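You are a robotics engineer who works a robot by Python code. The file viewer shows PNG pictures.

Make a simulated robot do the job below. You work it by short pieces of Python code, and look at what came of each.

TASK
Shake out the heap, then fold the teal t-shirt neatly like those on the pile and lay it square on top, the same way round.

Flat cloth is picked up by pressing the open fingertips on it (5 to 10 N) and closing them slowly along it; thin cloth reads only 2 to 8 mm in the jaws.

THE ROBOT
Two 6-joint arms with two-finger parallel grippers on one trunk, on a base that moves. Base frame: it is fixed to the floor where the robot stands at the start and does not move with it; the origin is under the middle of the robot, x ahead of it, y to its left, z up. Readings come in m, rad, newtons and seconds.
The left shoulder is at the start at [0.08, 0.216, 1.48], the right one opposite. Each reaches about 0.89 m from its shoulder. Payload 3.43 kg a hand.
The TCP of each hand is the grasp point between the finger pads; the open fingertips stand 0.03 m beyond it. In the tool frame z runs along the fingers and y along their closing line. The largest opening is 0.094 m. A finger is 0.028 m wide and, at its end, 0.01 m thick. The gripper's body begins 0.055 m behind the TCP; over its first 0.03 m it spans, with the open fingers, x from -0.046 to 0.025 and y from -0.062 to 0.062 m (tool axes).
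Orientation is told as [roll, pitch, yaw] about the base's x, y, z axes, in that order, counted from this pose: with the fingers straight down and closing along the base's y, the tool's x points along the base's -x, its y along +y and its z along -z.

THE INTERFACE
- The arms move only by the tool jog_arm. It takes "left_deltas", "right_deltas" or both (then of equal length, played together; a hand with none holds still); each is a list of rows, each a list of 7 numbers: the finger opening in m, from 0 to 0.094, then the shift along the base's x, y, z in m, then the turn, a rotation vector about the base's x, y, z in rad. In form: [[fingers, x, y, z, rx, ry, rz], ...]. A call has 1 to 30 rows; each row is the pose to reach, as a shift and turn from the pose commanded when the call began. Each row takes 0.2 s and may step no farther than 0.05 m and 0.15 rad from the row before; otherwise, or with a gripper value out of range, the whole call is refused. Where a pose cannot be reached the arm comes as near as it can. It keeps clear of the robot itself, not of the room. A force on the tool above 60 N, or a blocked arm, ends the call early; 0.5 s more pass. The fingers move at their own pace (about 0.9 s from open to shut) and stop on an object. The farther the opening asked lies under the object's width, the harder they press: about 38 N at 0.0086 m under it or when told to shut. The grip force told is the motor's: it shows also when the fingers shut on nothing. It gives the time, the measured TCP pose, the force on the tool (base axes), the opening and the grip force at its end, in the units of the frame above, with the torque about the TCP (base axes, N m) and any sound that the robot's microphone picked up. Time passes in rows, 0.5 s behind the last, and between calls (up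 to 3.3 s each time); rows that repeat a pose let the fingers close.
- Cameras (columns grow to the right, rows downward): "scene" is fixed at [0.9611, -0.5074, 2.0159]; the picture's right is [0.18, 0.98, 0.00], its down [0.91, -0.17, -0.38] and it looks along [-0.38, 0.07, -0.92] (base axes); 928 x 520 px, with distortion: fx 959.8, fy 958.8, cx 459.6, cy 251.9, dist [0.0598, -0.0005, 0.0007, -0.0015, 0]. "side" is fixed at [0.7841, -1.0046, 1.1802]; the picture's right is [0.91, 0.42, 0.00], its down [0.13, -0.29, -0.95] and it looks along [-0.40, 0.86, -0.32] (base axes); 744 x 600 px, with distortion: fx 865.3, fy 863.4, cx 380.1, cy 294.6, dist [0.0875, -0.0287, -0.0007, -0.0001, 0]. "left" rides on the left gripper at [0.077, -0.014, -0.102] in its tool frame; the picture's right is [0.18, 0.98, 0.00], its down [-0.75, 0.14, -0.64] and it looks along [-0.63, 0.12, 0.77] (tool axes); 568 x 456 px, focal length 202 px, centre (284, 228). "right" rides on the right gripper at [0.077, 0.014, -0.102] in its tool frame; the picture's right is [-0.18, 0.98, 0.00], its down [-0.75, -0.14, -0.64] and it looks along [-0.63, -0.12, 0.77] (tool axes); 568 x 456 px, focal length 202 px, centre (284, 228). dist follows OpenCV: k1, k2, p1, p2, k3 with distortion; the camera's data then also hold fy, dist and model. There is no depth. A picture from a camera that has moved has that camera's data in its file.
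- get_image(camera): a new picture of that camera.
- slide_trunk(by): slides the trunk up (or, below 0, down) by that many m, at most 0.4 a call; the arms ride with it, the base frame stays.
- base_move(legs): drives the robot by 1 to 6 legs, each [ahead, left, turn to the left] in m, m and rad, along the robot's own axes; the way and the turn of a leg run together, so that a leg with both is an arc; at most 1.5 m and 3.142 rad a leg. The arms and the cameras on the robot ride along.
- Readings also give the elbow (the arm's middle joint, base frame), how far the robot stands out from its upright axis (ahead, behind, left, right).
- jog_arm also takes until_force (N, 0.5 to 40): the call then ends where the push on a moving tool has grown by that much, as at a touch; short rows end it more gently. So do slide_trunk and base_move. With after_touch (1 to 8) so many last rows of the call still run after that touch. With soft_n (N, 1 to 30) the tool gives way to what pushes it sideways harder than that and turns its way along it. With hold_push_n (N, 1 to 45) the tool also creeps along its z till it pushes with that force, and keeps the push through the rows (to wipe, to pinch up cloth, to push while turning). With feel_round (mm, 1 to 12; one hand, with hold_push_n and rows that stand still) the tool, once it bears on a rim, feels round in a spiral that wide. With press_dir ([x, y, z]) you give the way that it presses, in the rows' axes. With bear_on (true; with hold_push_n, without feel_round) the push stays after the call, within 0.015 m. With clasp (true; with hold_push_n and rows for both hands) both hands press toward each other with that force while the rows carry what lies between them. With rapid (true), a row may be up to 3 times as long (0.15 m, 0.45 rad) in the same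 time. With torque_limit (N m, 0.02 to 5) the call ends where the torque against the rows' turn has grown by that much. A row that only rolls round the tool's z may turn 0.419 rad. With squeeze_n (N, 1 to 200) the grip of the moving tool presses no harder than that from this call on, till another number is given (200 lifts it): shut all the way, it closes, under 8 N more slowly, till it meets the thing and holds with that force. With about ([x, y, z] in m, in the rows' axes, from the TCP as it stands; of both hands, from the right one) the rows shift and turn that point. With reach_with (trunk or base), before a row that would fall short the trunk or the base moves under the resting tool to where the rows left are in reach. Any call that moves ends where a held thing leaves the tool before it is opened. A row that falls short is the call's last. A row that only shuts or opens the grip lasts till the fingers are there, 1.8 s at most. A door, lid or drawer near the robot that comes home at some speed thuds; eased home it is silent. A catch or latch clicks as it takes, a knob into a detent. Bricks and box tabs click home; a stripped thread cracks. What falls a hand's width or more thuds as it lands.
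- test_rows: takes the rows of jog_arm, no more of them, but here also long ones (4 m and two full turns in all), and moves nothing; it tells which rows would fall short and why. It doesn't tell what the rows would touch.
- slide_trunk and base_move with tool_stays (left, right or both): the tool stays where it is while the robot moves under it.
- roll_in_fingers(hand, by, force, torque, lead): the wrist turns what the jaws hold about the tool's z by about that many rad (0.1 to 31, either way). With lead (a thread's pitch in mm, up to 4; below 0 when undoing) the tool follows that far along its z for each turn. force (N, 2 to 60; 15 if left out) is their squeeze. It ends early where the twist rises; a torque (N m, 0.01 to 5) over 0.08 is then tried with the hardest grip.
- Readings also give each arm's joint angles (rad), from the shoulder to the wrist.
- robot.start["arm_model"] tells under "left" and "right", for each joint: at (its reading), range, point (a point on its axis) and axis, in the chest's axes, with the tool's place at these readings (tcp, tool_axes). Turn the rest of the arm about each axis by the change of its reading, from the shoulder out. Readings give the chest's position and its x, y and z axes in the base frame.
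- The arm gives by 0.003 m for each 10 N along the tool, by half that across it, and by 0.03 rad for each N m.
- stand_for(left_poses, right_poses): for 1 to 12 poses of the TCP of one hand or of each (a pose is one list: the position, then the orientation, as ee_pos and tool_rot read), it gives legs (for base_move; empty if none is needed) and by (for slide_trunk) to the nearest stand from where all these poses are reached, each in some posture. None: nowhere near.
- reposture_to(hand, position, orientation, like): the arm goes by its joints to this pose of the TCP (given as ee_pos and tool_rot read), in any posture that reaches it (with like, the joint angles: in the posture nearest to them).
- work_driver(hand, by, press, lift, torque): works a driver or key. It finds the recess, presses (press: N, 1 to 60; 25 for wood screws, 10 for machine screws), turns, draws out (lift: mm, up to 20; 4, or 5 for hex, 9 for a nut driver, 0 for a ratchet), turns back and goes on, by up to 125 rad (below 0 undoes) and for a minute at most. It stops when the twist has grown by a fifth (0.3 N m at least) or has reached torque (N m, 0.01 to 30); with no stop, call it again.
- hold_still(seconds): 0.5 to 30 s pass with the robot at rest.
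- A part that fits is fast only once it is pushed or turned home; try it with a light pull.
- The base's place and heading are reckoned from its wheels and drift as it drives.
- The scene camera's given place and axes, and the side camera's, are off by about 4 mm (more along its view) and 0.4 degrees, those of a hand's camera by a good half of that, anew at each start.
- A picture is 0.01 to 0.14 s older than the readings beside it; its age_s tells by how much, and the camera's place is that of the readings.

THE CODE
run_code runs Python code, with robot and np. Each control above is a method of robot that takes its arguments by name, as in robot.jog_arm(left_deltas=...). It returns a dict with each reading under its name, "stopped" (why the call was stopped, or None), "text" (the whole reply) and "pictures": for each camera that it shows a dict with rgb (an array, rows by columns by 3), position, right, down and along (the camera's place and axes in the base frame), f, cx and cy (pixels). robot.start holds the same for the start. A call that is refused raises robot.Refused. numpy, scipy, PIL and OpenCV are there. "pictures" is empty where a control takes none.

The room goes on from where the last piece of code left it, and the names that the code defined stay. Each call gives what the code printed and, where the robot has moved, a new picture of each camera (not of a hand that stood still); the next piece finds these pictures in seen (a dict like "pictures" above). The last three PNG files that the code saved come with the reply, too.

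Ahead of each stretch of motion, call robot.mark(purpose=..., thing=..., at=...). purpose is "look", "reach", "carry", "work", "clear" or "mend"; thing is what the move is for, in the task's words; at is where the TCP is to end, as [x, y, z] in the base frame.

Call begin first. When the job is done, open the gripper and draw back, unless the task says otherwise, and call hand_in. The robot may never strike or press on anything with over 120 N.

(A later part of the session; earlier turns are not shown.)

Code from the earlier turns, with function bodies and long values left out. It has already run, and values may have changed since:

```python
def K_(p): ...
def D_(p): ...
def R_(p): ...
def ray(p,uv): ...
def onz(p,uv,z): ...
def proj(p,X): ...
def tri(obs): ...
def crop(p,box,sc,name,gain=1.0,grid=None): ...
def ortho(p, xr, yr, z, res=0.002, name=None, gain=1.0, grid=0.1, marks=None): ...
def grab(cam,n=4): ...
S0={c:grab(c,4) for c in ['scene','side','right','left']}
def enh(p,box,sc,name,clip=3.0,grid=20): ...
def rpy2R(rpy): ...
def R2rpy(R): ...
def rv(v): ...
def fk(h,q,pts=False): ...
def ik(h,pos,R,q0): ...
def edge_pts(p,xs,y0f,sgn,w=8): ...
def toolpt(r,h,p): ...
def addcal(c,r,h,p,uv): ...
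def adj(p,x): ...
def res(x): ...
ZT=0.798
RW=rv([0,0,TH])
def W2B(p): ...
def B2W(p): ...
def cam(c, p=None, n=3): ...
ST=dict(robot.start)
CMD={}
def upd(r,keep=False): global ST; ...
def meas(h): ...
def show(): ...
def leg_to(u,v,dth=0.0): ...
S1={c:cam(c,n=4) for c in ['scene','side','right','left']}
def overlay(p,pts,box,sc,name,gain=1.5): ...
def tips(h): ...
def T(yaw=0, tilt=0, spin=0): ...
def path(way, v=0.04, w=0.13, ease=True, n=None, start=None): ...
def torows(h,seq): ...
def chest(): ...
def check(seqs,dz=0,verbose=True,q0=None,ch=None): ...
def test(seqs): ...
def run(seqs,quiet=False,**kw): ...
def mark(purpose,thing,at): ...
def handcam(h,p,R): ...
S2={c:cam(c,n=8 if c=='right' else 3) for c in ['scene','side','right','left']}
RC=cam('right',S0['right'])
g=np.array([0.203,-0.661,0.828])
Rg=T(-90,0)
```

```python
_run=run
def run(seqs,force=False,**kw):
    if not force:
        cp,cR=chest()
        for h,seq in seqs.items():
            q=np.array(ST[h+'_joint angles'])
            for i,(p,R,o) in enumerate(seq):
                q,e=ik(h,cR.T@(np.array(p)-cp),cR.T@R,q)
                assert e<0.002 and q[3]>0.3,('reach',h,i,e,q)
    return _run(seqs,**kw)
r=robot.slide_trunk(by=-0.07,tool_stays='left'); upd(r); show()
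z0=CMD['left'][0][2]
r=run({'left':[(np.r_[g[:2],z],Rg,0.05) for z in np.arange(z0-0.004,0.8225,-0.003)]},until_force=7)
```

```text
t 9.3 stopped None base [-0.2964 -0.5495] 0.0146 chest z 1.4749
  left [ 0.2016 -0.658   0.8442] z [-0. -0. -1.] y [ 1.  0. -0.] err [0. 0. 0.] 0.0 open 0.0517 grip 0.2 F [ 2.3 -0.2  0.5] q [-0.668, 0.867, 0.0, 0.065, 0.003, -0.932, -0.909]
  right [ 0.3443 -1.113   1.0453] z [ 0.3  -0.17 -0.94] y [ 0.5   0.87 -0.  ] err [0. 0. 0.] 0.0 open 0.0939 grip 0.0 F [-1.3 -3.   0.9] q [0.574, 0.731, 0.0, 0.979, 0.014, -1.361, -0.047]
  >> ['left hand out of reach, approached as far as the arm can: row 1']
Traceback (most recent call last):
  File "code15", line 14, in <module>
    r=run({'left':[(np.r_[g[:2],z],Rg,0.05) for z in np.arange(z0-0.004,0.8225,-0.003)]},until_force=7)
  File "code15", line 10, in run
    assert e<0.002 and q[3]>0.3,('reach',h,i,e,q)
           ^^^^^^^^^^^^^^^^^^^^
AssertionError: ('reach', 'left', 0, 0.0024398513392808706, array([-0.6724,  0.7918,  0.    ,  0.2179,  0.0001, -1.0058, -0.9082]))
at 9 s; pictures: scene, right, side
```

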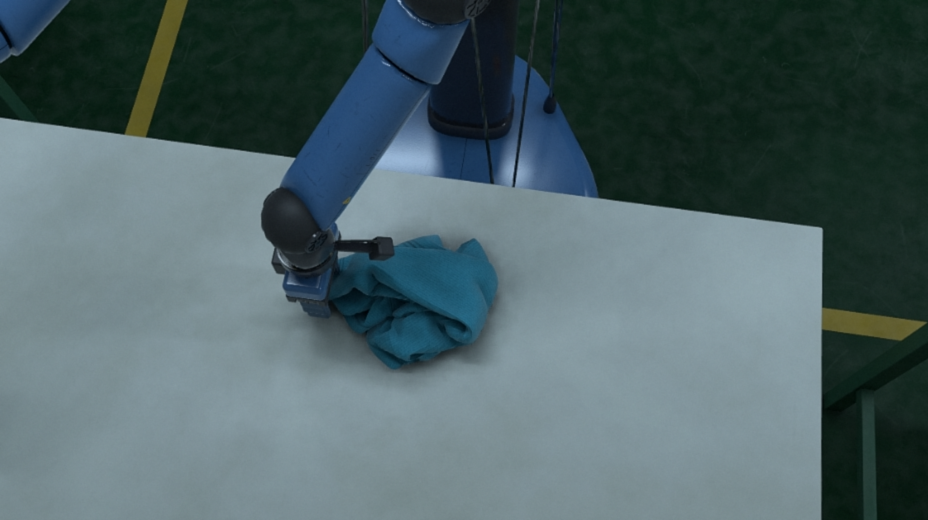

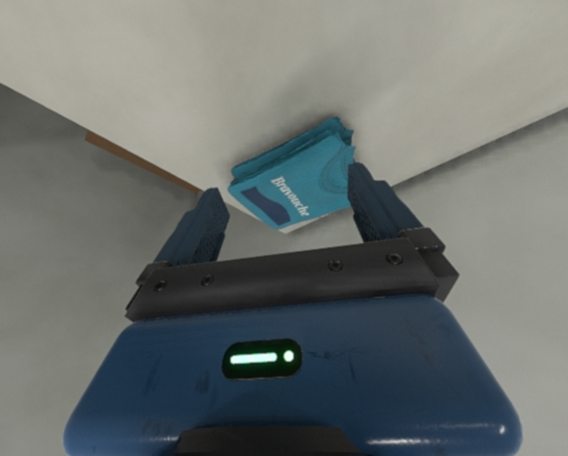

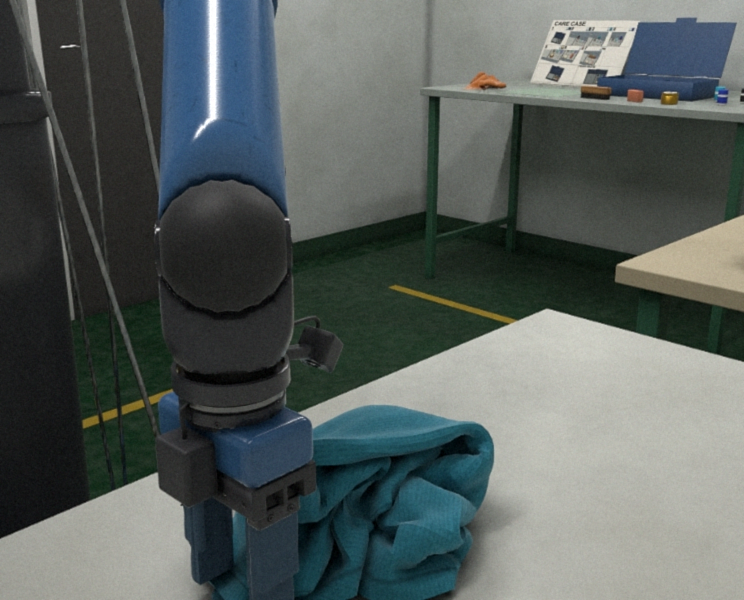

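```python
p0=CMD['left'][0]
test({'left':[(p0+np.array([0,0.1,1])*d,Rg,0.05) for d in (0.004,0.01,0.03,0.06,0.1)]})
r=robot.slide_trunk(by=-0.018,until_force=6); upd(r); show()
```

```text
left hand would fall short: row 2, 3, 4, 5 (row 2: joint 3 at its end (1 is at the shoulder); short by 0.008 m and 0.0 rad; another posture of the arm reaches the last pose; with reach_with the robot looks for a place from which the rows are in reach)
t 11.0 stopped the force on the tool changed by as much as was asked; the commanded pose is now the measured one base [-0.2964 -0.5495] 0.0146 chest z 1.4614
  left [ 0.2023 -0.6587  0.8336] z [-0.01  0.   -1.  ] y [ 1.    0.   -0.01] err [0. 0. 0.] 0.0 open 0.0517 grip 0.4 F [0.8 1.6 3.1] q [-0.668, 0.887, 0.0, 0.033, 0.003, -0.923, -0.909]
  right [ 0.3448 -1.1134  1.0324] z [ 0.3  -0.17 -0.94] y [ 0.5   0.87 -0.  ] err [0. 0. 0.] 0.0 open 0.0939 grip 0.0 F [-0.1 -1.2  0.7] q [0.574, 0.733, 0.0, 0.979, 0.014, -1.363, -0.047]
  >> ['stopped: the force on the tool changed by as much as was asked; the commanded pose is now the measured one']
at 11 s; pictures: scene, right, left, side
```

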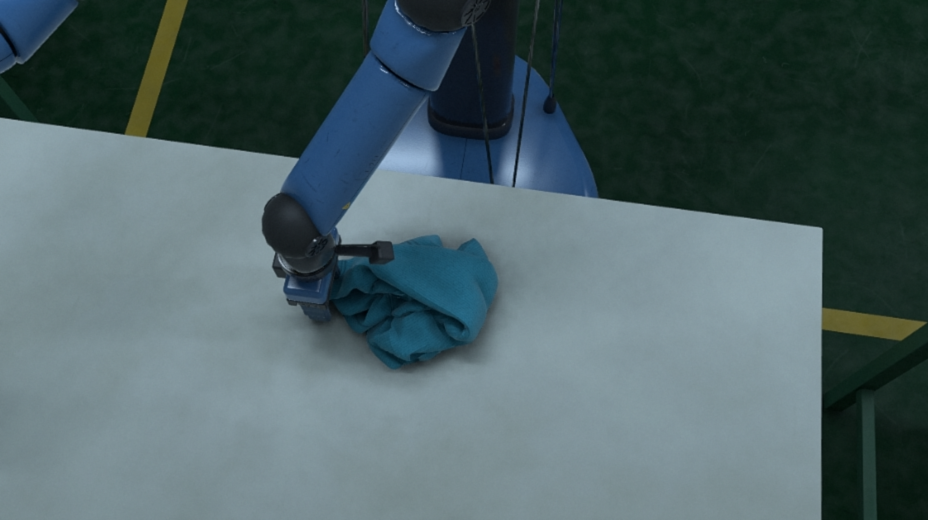

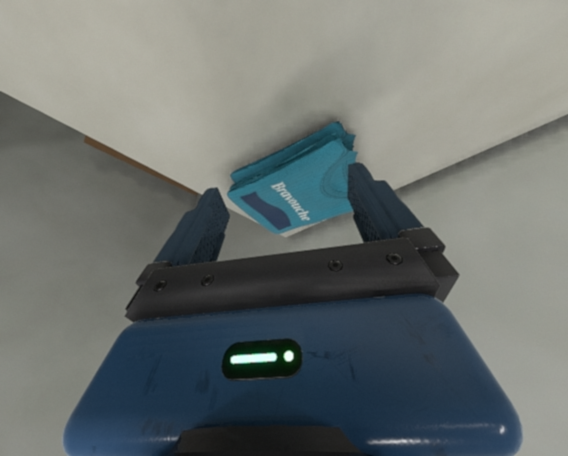

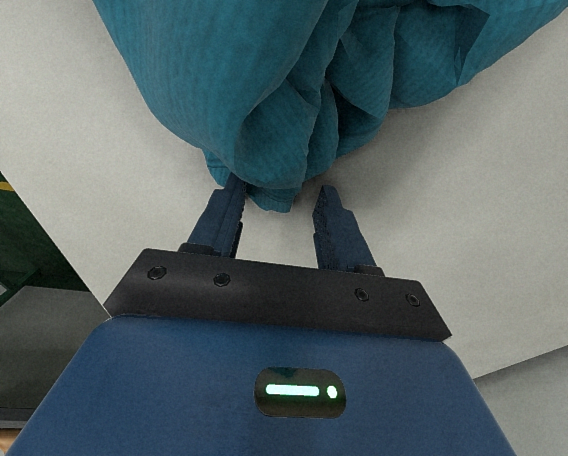

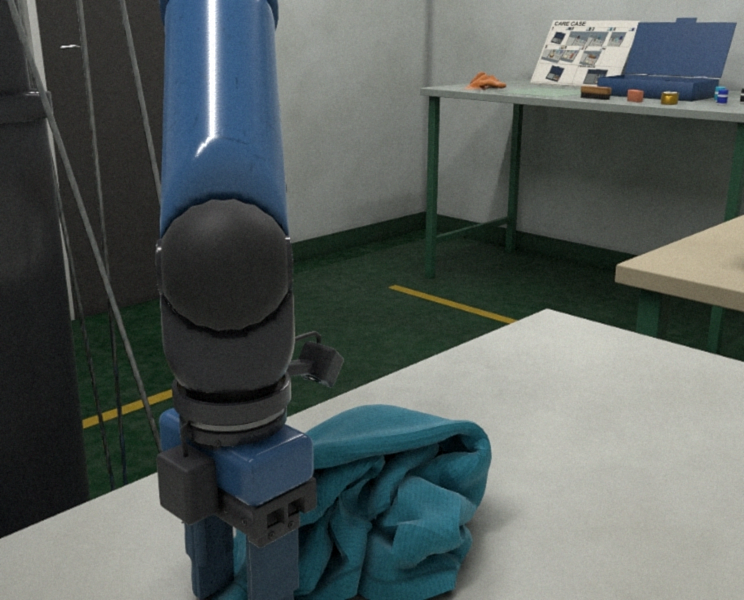

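```python
enh(cam('left'),(190,110,370,240),6,'a.png',2.0)
p0,Rc,_=CMD['left']
mark('reach','hem corner of the teal t-shirt',p0)
r=run({'left':[(p0,Rc,o) for o in (0.042,0.034,0.026,0.018,0.010,0.0,0.0)]},force=True)
enh(cam('left'),(190,110,370,240),6,'b.png',2.0)
```

```text
t 15.8 stopped None base [-0.2964 -0.5495] 0.0146 chest z 1.4615
  left [ 0.2024 -0.6588  0.8339] z [-0.01  0.   -1.  ] y [ 1.  0. -0.] err [ 0.     -0.0001  0.0003] 0.003 open 0.0046 grip 38.2 F [0.2 0.3 4.3] q [-0.67, 0.873, 0.0, 0.061, 0.0, -0.942, -0.906]
  right [ 0.3443 -1.1134  1.0332] z [ 0.3  -0.17 -0.94] y [ 0.5   0.87 -0.  ] err [-0.0005  0.      0.0008] 0.002 open 0.0939 grip 0.1 F [ 0.2 -3.5  0.2] q [0.574, 0.735, 0.0, 0.979, 0.014, -1.363, -0.047]
  >> ["left joints allow a turn about the tool's z of: [2.094, -3.84]"]
at 16 s; pictures: scene, left, side, a.png, b.png
```

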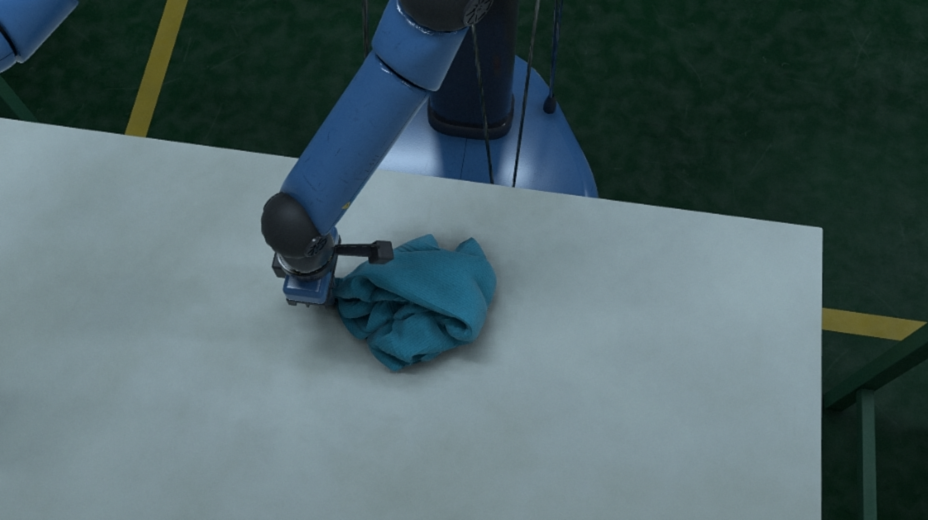

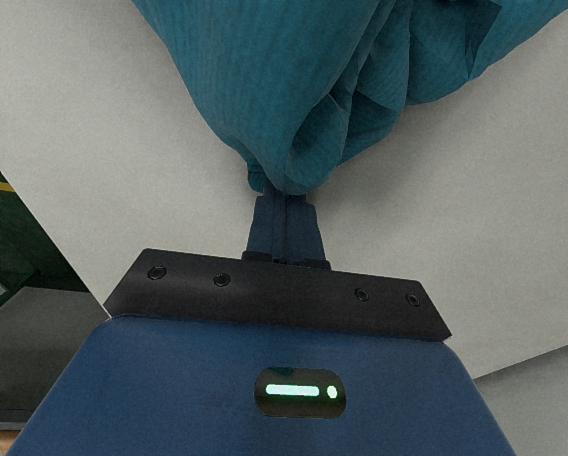

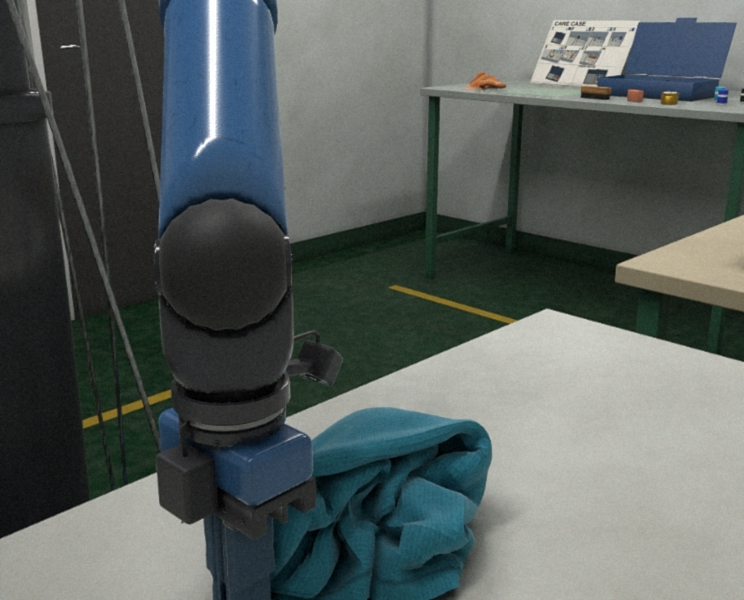

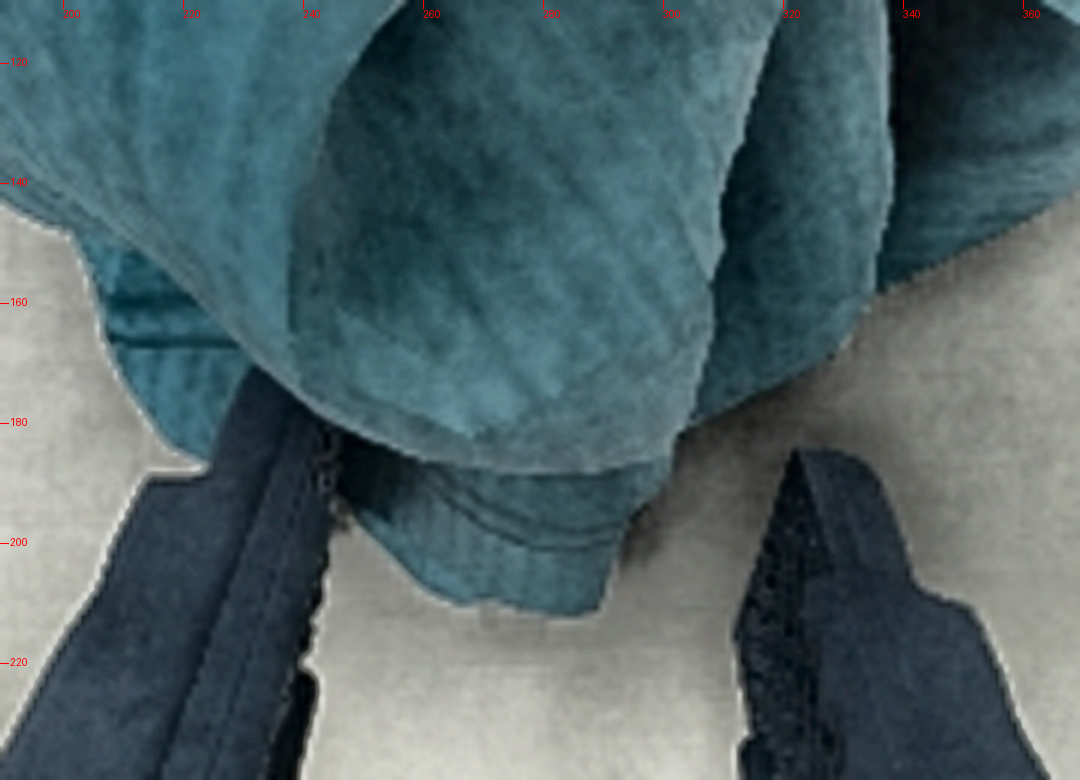

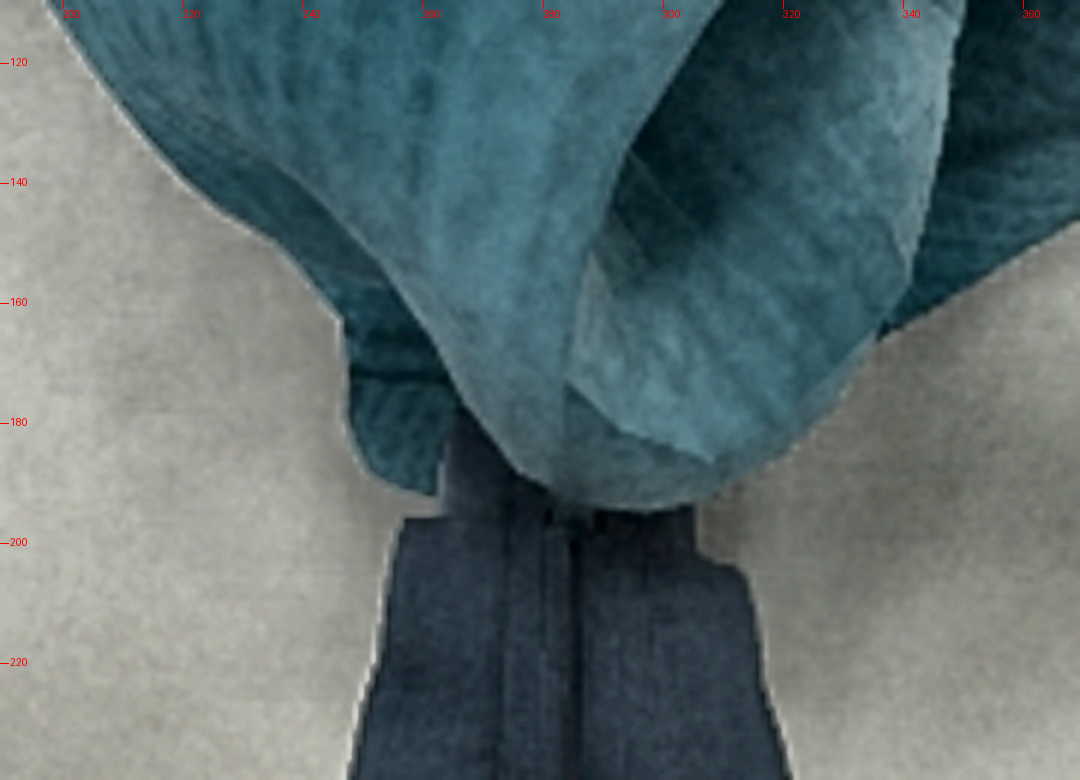

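```python
p0=CMD['left'][0]
test({'left':[(p0+np.array([0,0.1,1])*d,Rg,0.0) for d in (0.04,0.08)]})
cp,cR=chest(); cp=cp+[0,0,0.045]
q0=np.array(ST['left_joint angles'])
for tgt,Rt in [((0.23,-0.58,1.40),T(-60,65)),((0.23,-0.58,1.10),T(-70,30)),((0.22,-0.61,0.98),T(-85,10))]:
    q1,e=ik('left',cR.T@(np.array(tgt)-cp),cR.T@Rt,[-0.5,0.6,0,1.5,0,-1.5,0]); print(q1,e)
    for s in np.linspace(0,1,9):
        p,R=fk('left',q0+(q1-q0)*s); print('   ',cp+cR@p,(cR@R)[:,2].round(2))
```

```text
left hand would fall short: row 1, 2 (row 1: joint 3 at its end (1 is at the shoulder); short by 0.039 m and 0.017 rad; another posture of the arm reaches the last pose; with reach_with the robot looks for a place from which the rows are in reach)
[-0.2508  0.5104  0.      2.23    0.722  -1.7156 -0.2885] 2.668565386417604e-09
    [ 0.2017 -0.6585  0.8788] [-0.01  0.   -1.  ]
    [ 0.2585 -0.6834  0.9254] [ 0.06 -0.13 -0.99]
    [ 0.3053 -0.6965  0.9855] [ 0.13 -0.27 -0.95]
    [ 0.3385 -0.6976  1.056 ] [ 0.2  -0.4  -0.89]
    [ 0.3549 -0.6875  1.1327] [ 0.27 -0.51 -0.81]
    [ 0.3523 -0.668   1.2106] [ 0.34 -0.61 -0.72]
    [ 0.3297 -0.6416  1.2845] [ 0.39 -0.69 -0.61]
    [ 0.2881 -0.6112  1.3491] [ 0.43 -0.75 -0.51]
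    [ 0.23 -0.58  1.4 ] [ 0.45 -0.78 -0.42]
[-0.3617  0.2935  0.      1.734   0.3939 -1.6637 -0.7597] 4.548903153999371e-09
    [ 0.2017 -0.6585  0.8788] [-0.01  0.   -1.  ]
    [ 0.2265 -0.6617  0.8917] [ 0.01 -0.06 -1.  ]
    [ 0.2465 -0.6607  0.9102] [ 0.02 -0.12 -0.99]
    [ 0.2609 -0.6555  0.9336] [ 0.04 -0.19 -0.98]
    [ 0.2691 -0.6465  0.9615] [ 0.07 -0.25 -0.97]
    [ 0.2705 -0.634   0.9929] [ 0.09 -0.31 -0.95]
    [ 0.2646 -0.6183  1.0272] [ 0.12 -0.37 -0.92]
    [ 0.2512 -0.6001  1.0632] [ 0.14 -0.42 -0.89]
    [ 0.23 -0.58  1.1 ] [ 0.17 -0.47 -0.87]
[-0.5179  0.4149  0.      1.246   0.1444 -1.5627 -0.9694] 4.0770050171450155e-12
    [ 0.2017 -0.6585  0.8788] [-0.01  0.   -1.  ]
    [ 0.2135 -0.6586  0.884 ] [-0.   -0.02 -1.  ]
    [ 0.2228 -0.6569  0.8916] [-0.   -0.04 -1.  ]
    [ 0.2296 -0.6533  0.9016] [-0.   -0.06 -1.  ]
    [ 0.2336 -0.6479  0.9136] [ 0.   -0.08 -1.  ]
    [ 0.2347 -0.6408  0.9277] [ 0.   -0.11 -0.99]
    [ 0.2329 -0.632   0.9436] [ 0.01 -0.13 -0.99]
    [ 0.228  -0.6217  0.9611] [ 0.01 -0.15 -0.99]
    [ 0.22 -0.61  0.98] [ 0.02 -0.17 -0.98]
at 18 s; pictures: scene, side
```

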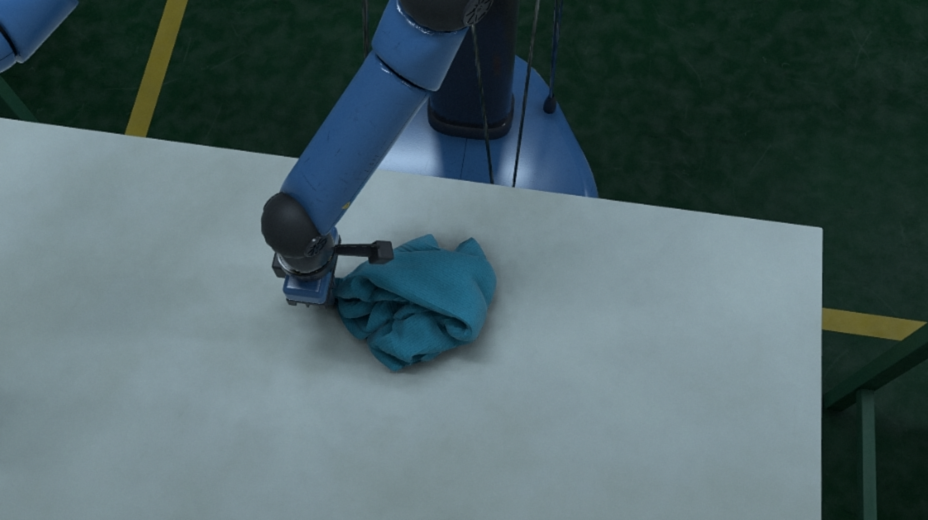

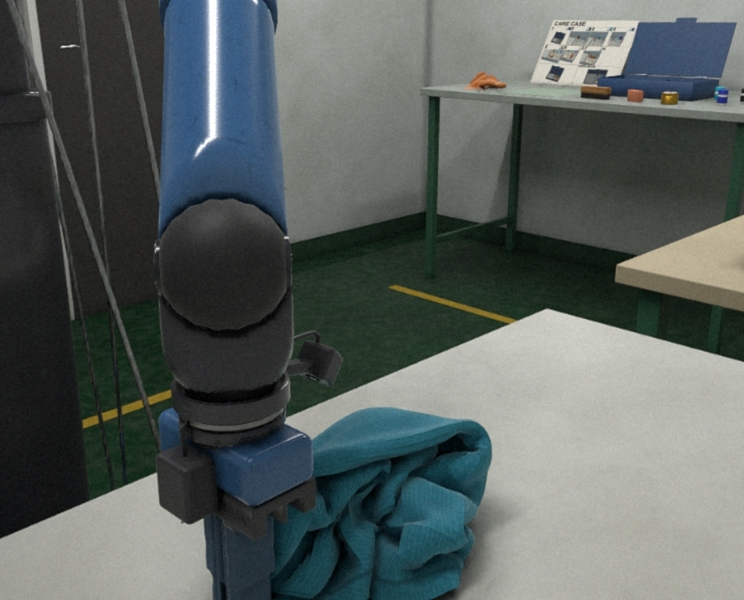

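```python
def repost(h,p,R,like):
    r=robot.reposture_to(hand=h,position=[float(t) for t in W2B(p)],orientation=[float(t) for t in R2rpy(RW@R)],like=[float(t) for t in like]); upd(r); show(); return r
mark('work','teal t-shirt: lift it out of the heap',(0.23,-0.58,1.10))
r=robot.slide_trunk(by=0.04); upd(r); show()
r=repost('left',(0.23,-0.58,1.10),T(-70,30),[-0.3617,0.2935,0,1.734,0.3939,-1.6637,-0.7597])
```

```text
t 18.8 stopped None base [-0.2964 -0.5494] 0.0146 chest z 1.5014
  left [ 0.2025 -0.6584  0.8731] z [-0.  0. -1.] y [ 1.  0. -0.] err [0. 0. 0.] 0.0 open 0.0046 grip 37.8 F [ 1.2  1.4 -0.3] q [-0.668, 0.883, 0.0, 0.037, 0.0, -0.925, -0.908]
  right [ 0.3445 -1.1135  1.0724] z [ 0.3  -0.17 -0.94] y [ 0.5   0.87 -0.  ] err [0. 0. 0.] 0.0 open 0.0939 grip 0.1 F [-0.6 -1.8  1.5] q [0.574, 0.733, 0.0, 0.981, 0.014, -1.365, -0.047]
t 22.6 stopped None base [-0.2964 -0.5495] 0.0146 chest z 1.5016
  left [ 0.2301 -0.5798  1.1001] z [ 0.17 -0.47 -0.86] y [0.94 0.34 0.  ] err [0. 0. 0.] 0.0 open 0.0046 grip 37.5 F [ 0.7  2.3 -0.9] q [-0.361, 0.295, 0.0, 1.749, 0.396, -1.676, -0.759]
  right [ 0.3444 -1.1134  1.0732] z [ 0.3  -0.17 -0.94] y [ 0.5   0.87 -0.  ] err [0. 0. 0.] 0.0 open 0.0939 grip 0.1 F [-0.5 -0.1  0. ] q [0.574, 0.733, 0.0, 0.981, 0.014, -1.365, -0.047]
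at 23 s; pictures: scene, right, left, side
```

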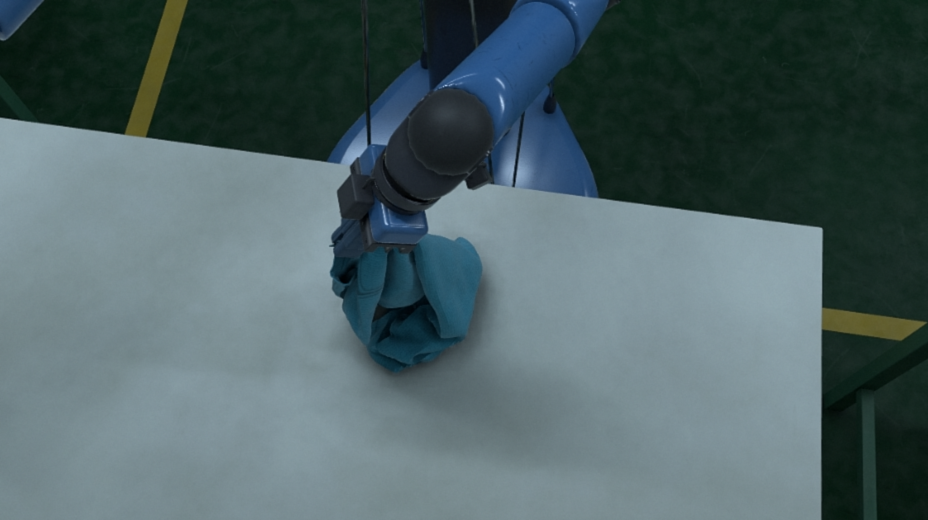

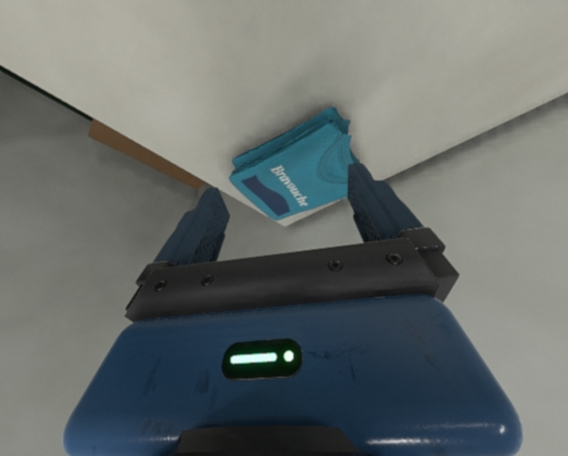

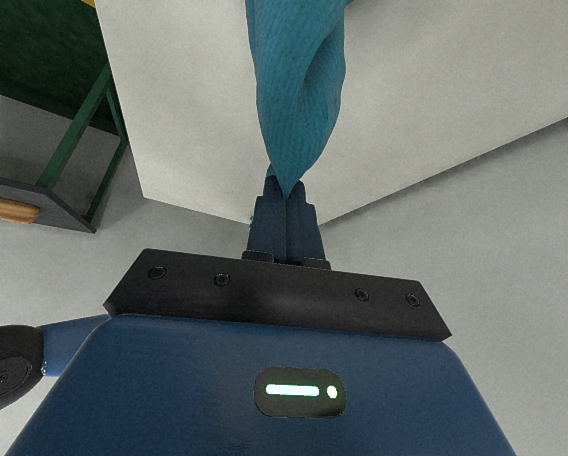

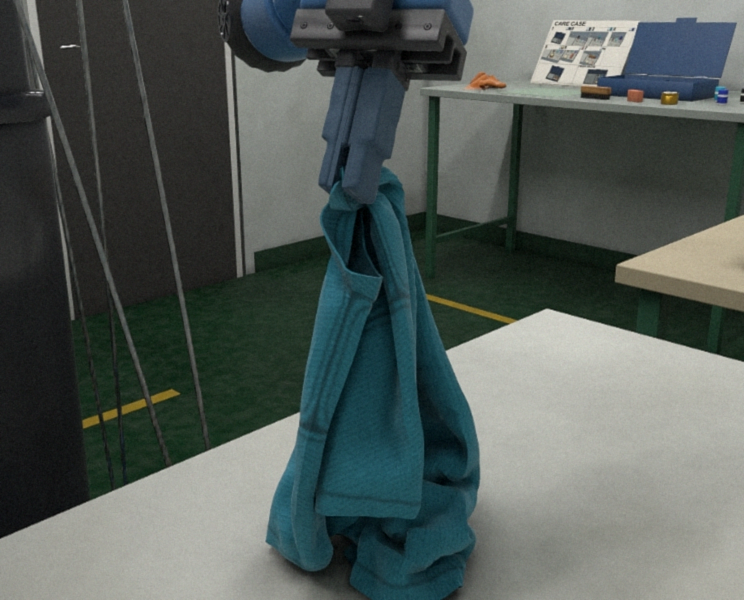

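```python
S3={c:cam(c,n=4) for c in ['scene','side','left']}
enh(S3['side'],(280,140,470,370),4,'a.png',3.0)
enh(S3['side'],(250,350,500,600),4,'b.png',3.0)
enh(S3['scene'],(310,200,500,385),5,'c.png',3.0)
```

```text
at 23 s; pictures: a.png, b.png, c.png
```

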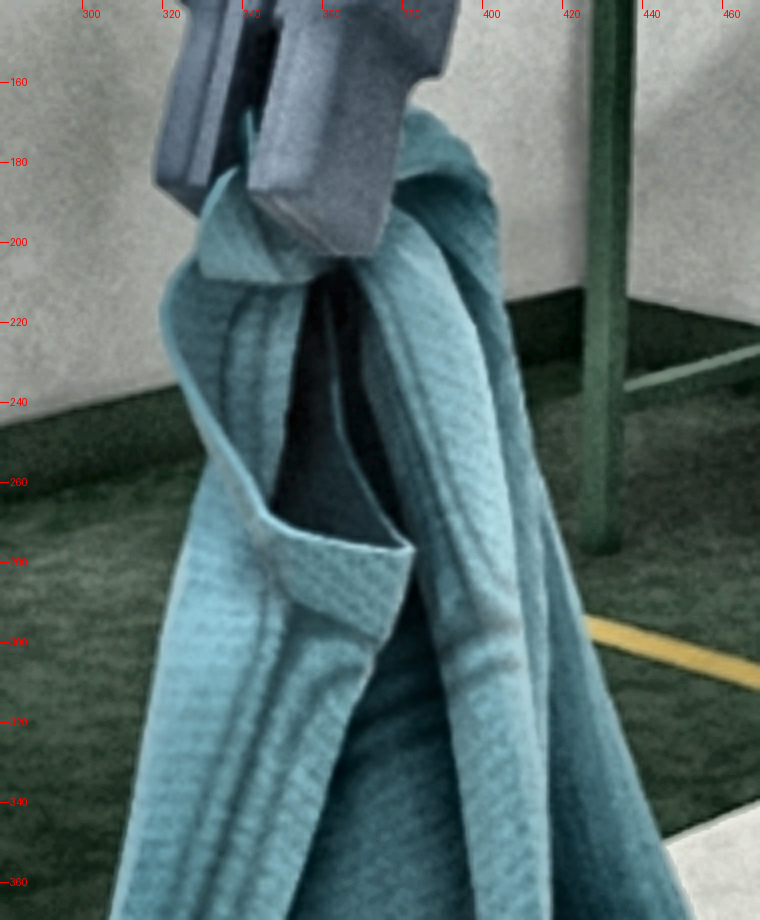

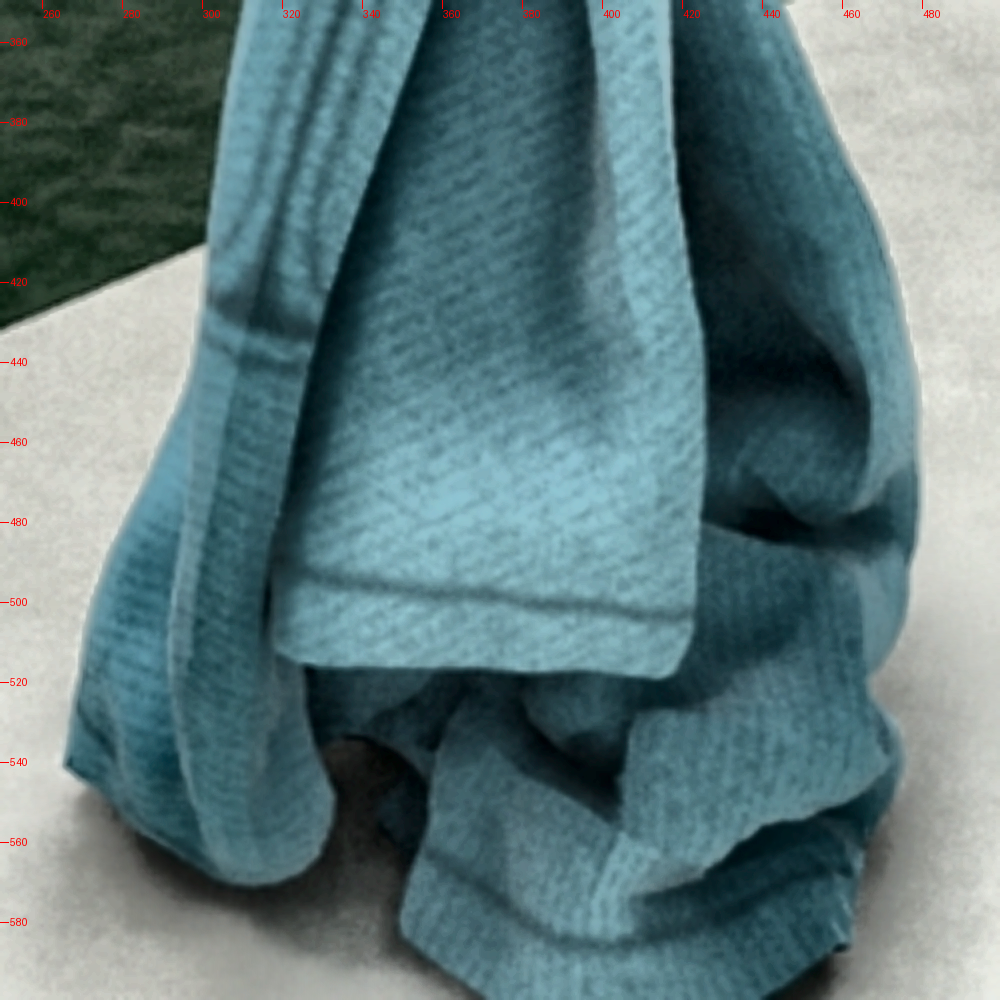

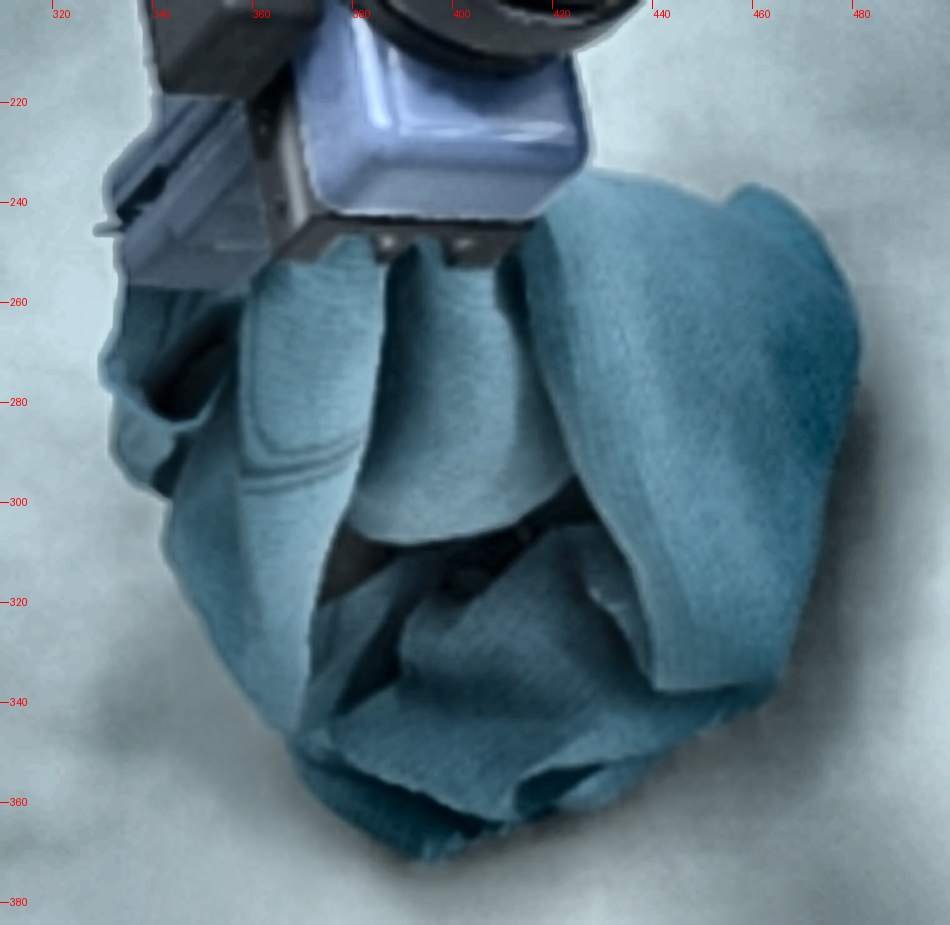

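```python
CMD['left']=(CMD['left'][0],CMD['left'][1],0.0)
sq=path({'left':[((0.23,-0.575,1.25),T(-65,50),0.0),((0.23,-0.57,1.42),T(-60,65),0.0)],
         'right':[((0.22,-1.03,1.12),T(15,42),0.094),((0.10,-0.90,1.15),T(60,60),0.094)]})
check(sq); test(sq)
mark('work','teal t-shirt: lift it out of the heap',(0.23,-0.57,1.42))
r=run(sq)
```

```text
left n 15 max err 0.0000 at 7 qmin [-0.35  0.29  0.    1.78  0.42 -1.78 -0.75] qmax [-0.22  0.57  0.    2.24  0.75 -1.68 -0.24] max dq 0.05 elbow zmin 1.17 last [-0.22  0.57  0.    2.24  0.75 -1.78 -0.24]
right n 15 max err 0.0280 at 14 qmin [ 0.59  0.05  0.    1.09  0.05 -2.01 -1.34] qmax [ 0.92  0.67  0.    1.95  1.19 -1.39 -0.12] max dq 0.17 elbow zmin 1.14 last [ 0.89  0.05  0.    1.95  1.19 -2.01 -1.34]
right hand would fall short: row 13, 14, 15 (row 13: joint 5 at its end (1 is at the shoulder); short by 0.005 m and 0.017 rad; no clear posture reaches the last pose from here; it does with the base -0.1 m ahead and 0.0 to the left; it does with the tool turned by [-0.105, -0.087, -0.227] rad about the base axes; with reach_with the robot looks for a place from which the rows are in reach)
Traceback (most recent call last):
  File "code21", line 7, in <module>
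    r=run(sq)
  File "code15", line 10, in run
    assert e<0.002 and q[3]>0.3,('reach',h,i,e,q)
           ^^^^^^^^^^^^^^^^^^^^
AssertionError: ('reach', 'right', 12, 0.005702902988861001, array([ 0.9177,  0.112 ,  0.    ,  1.9227,  1.1207, -2.0071, -1.267 ]))
at 23 s; pictures: scene, side
```

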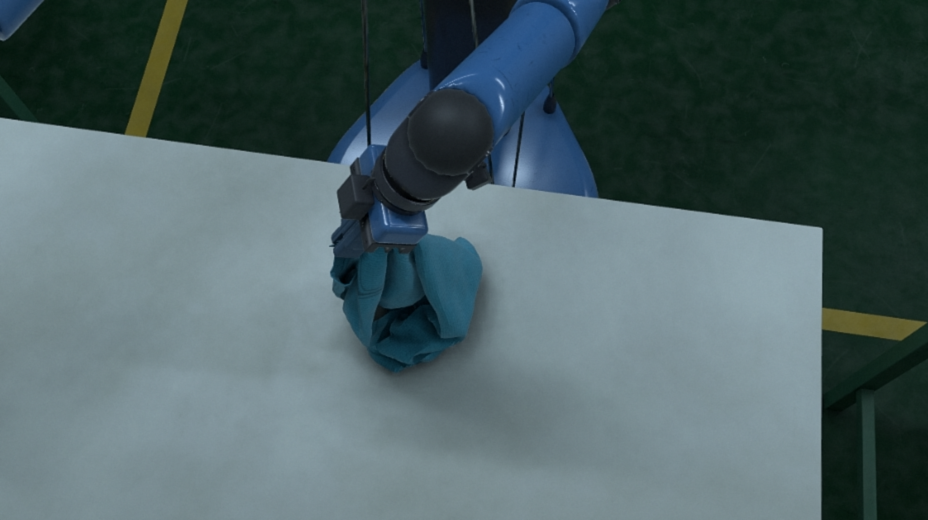

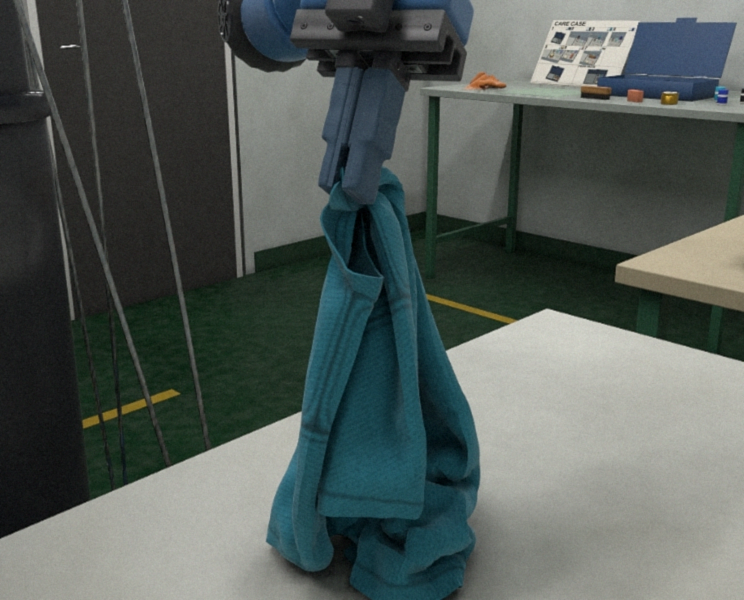

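```python
sq=path({'left':[((0.23,-0.575,1.22),T(-67,43),0.0),((0.23,-0.57,1.34),T(-62,55),0.0)],
         'right':[((0.24,-1.02,1.12),T(8,42),0.094),((0.13,-0.87,1.15),T(45,62),0.094)]})
check(sq); test(sq)
mark('work','teal t-shirt: lift it out of the heap',(0.23,-0.57,1.34))
r=run(sq)
```

```text
left n 13 max err 0.0000 at 7 qmin [-0.35  0.3   0.    1.77  0.41 -1.82 -0.75] qmax [-0.25  0.47  0.    2.17  0.68 -1.69 -0.37] max dq 0.05 elbow zmin 1.17 last [-0.25  0.47  0.    2.17  0.68 -1.82 -0.37]
right n 13 max err 0.0000 at 6 qmin [ 0.59 -0.05  0.    1.1   0.05 -1.81 -1.17] qmax [ 0.84  0.67  0.    2.08  1.14 -1.39 -0.12] max dq 0.18 elbow zmin 1.14 last [ 0.84 -0.05  0.    2.08  1.14 -1.81 -1.17]
every row is in reach
t 25.9 stopped None base [-0.2964 -0.5495] 0.0146 chest z 1.5016
  left [ 0.2299 -0.5702  1.3401] z [ 0.38 -0.72 -0.58] y [ 0.88  0.47 -0.  ] err [-0.0001 -0.0002  0.0001] 0.006 open 0.0046 grip 38.1 F [ 2.9  3.3 -1.7] q [-0.25, 0.475, 0.0, 2.173, 0.682, -1.826, -0.37]
  right [ 0.1302 -0.8701  1.1499] z [ 0.62  0.63 -0.47] y [-0.71  0.71 -0.  ] err [ 0.0002 -0.0001 -0.0001] 0.005 open 0.0939 grip 0.1 F [-0.6 -1.4 -0.3] q [0.836, -0.049, 0.0, 2.079, 1.145, -1.813, -1.178]
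  >> ["left joints allow a turn about the tool's z of: [2.618, -3.316]", "right joints allow a turn about the tool's z of: [4.189, -1.745]"]
at 26 s; pictures: scene, right, left, side
```

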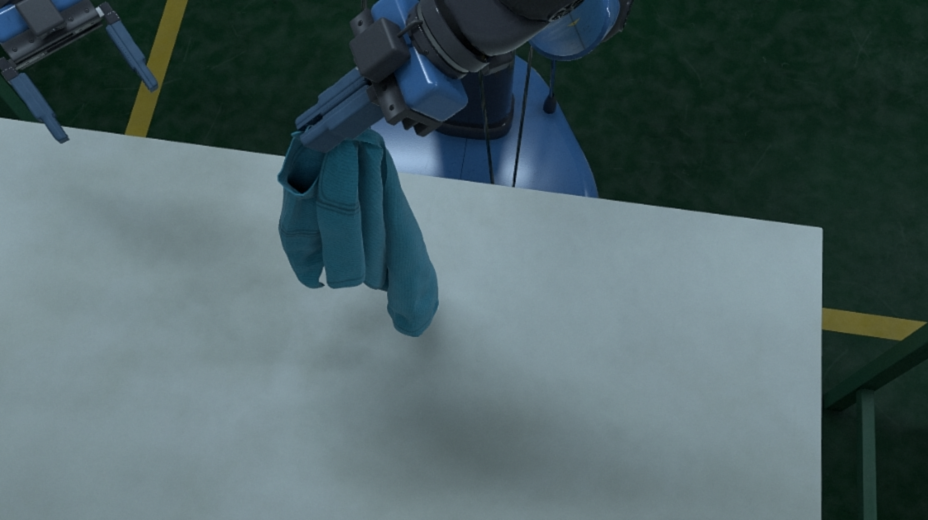

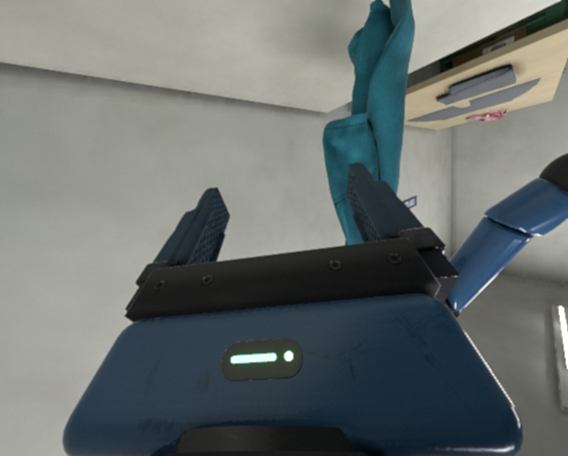

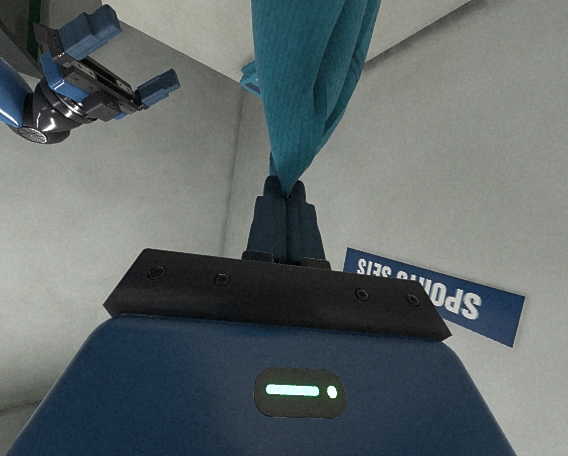

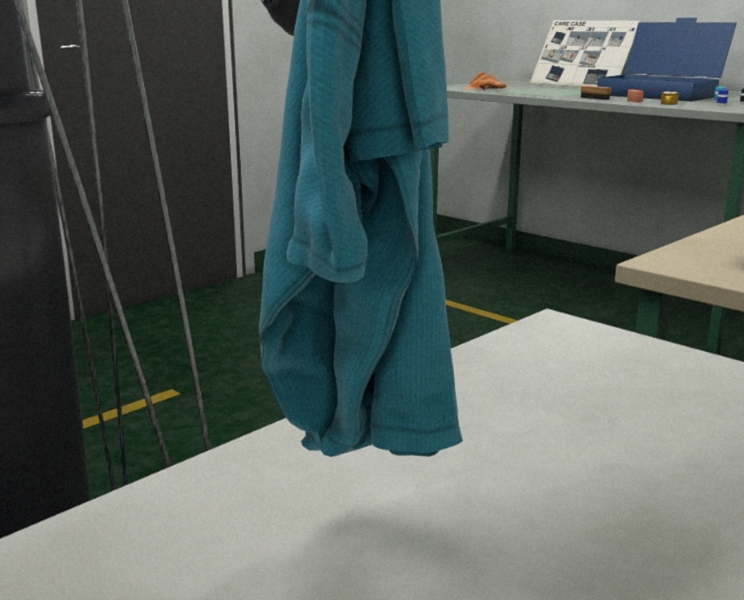

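```python
S4={c:cam(c,n=4) for c in ['scene','side','left','right']}
enh(S4['side'],(240,0,480,470),2.4,'a.png',3.0)
enh(S4['scene'],(265,110,450,345),5,'b.png',3.0)
enh(S4['right'],(300,0,440,255),4,'c.png',3.0)
print('free shoulder (low)',tri([(S3['side'],(315,433)),(S3['scene'],(341,294))]))
print('near shoulder (low)',tri([(S3['side'],(398,301)),(S3['scene'],(368,294))]))
```

```text
free shoulder (low) (array([ 0.2313, -0.6141,  0.9222]), [0.0044, 0.0044])
near shoulder (low) (array([ 0.2563, -0.5678,  1.0052]), [0.0027, 0.0027])
at 27 s; pictures: a.png, b.png, c.png
```

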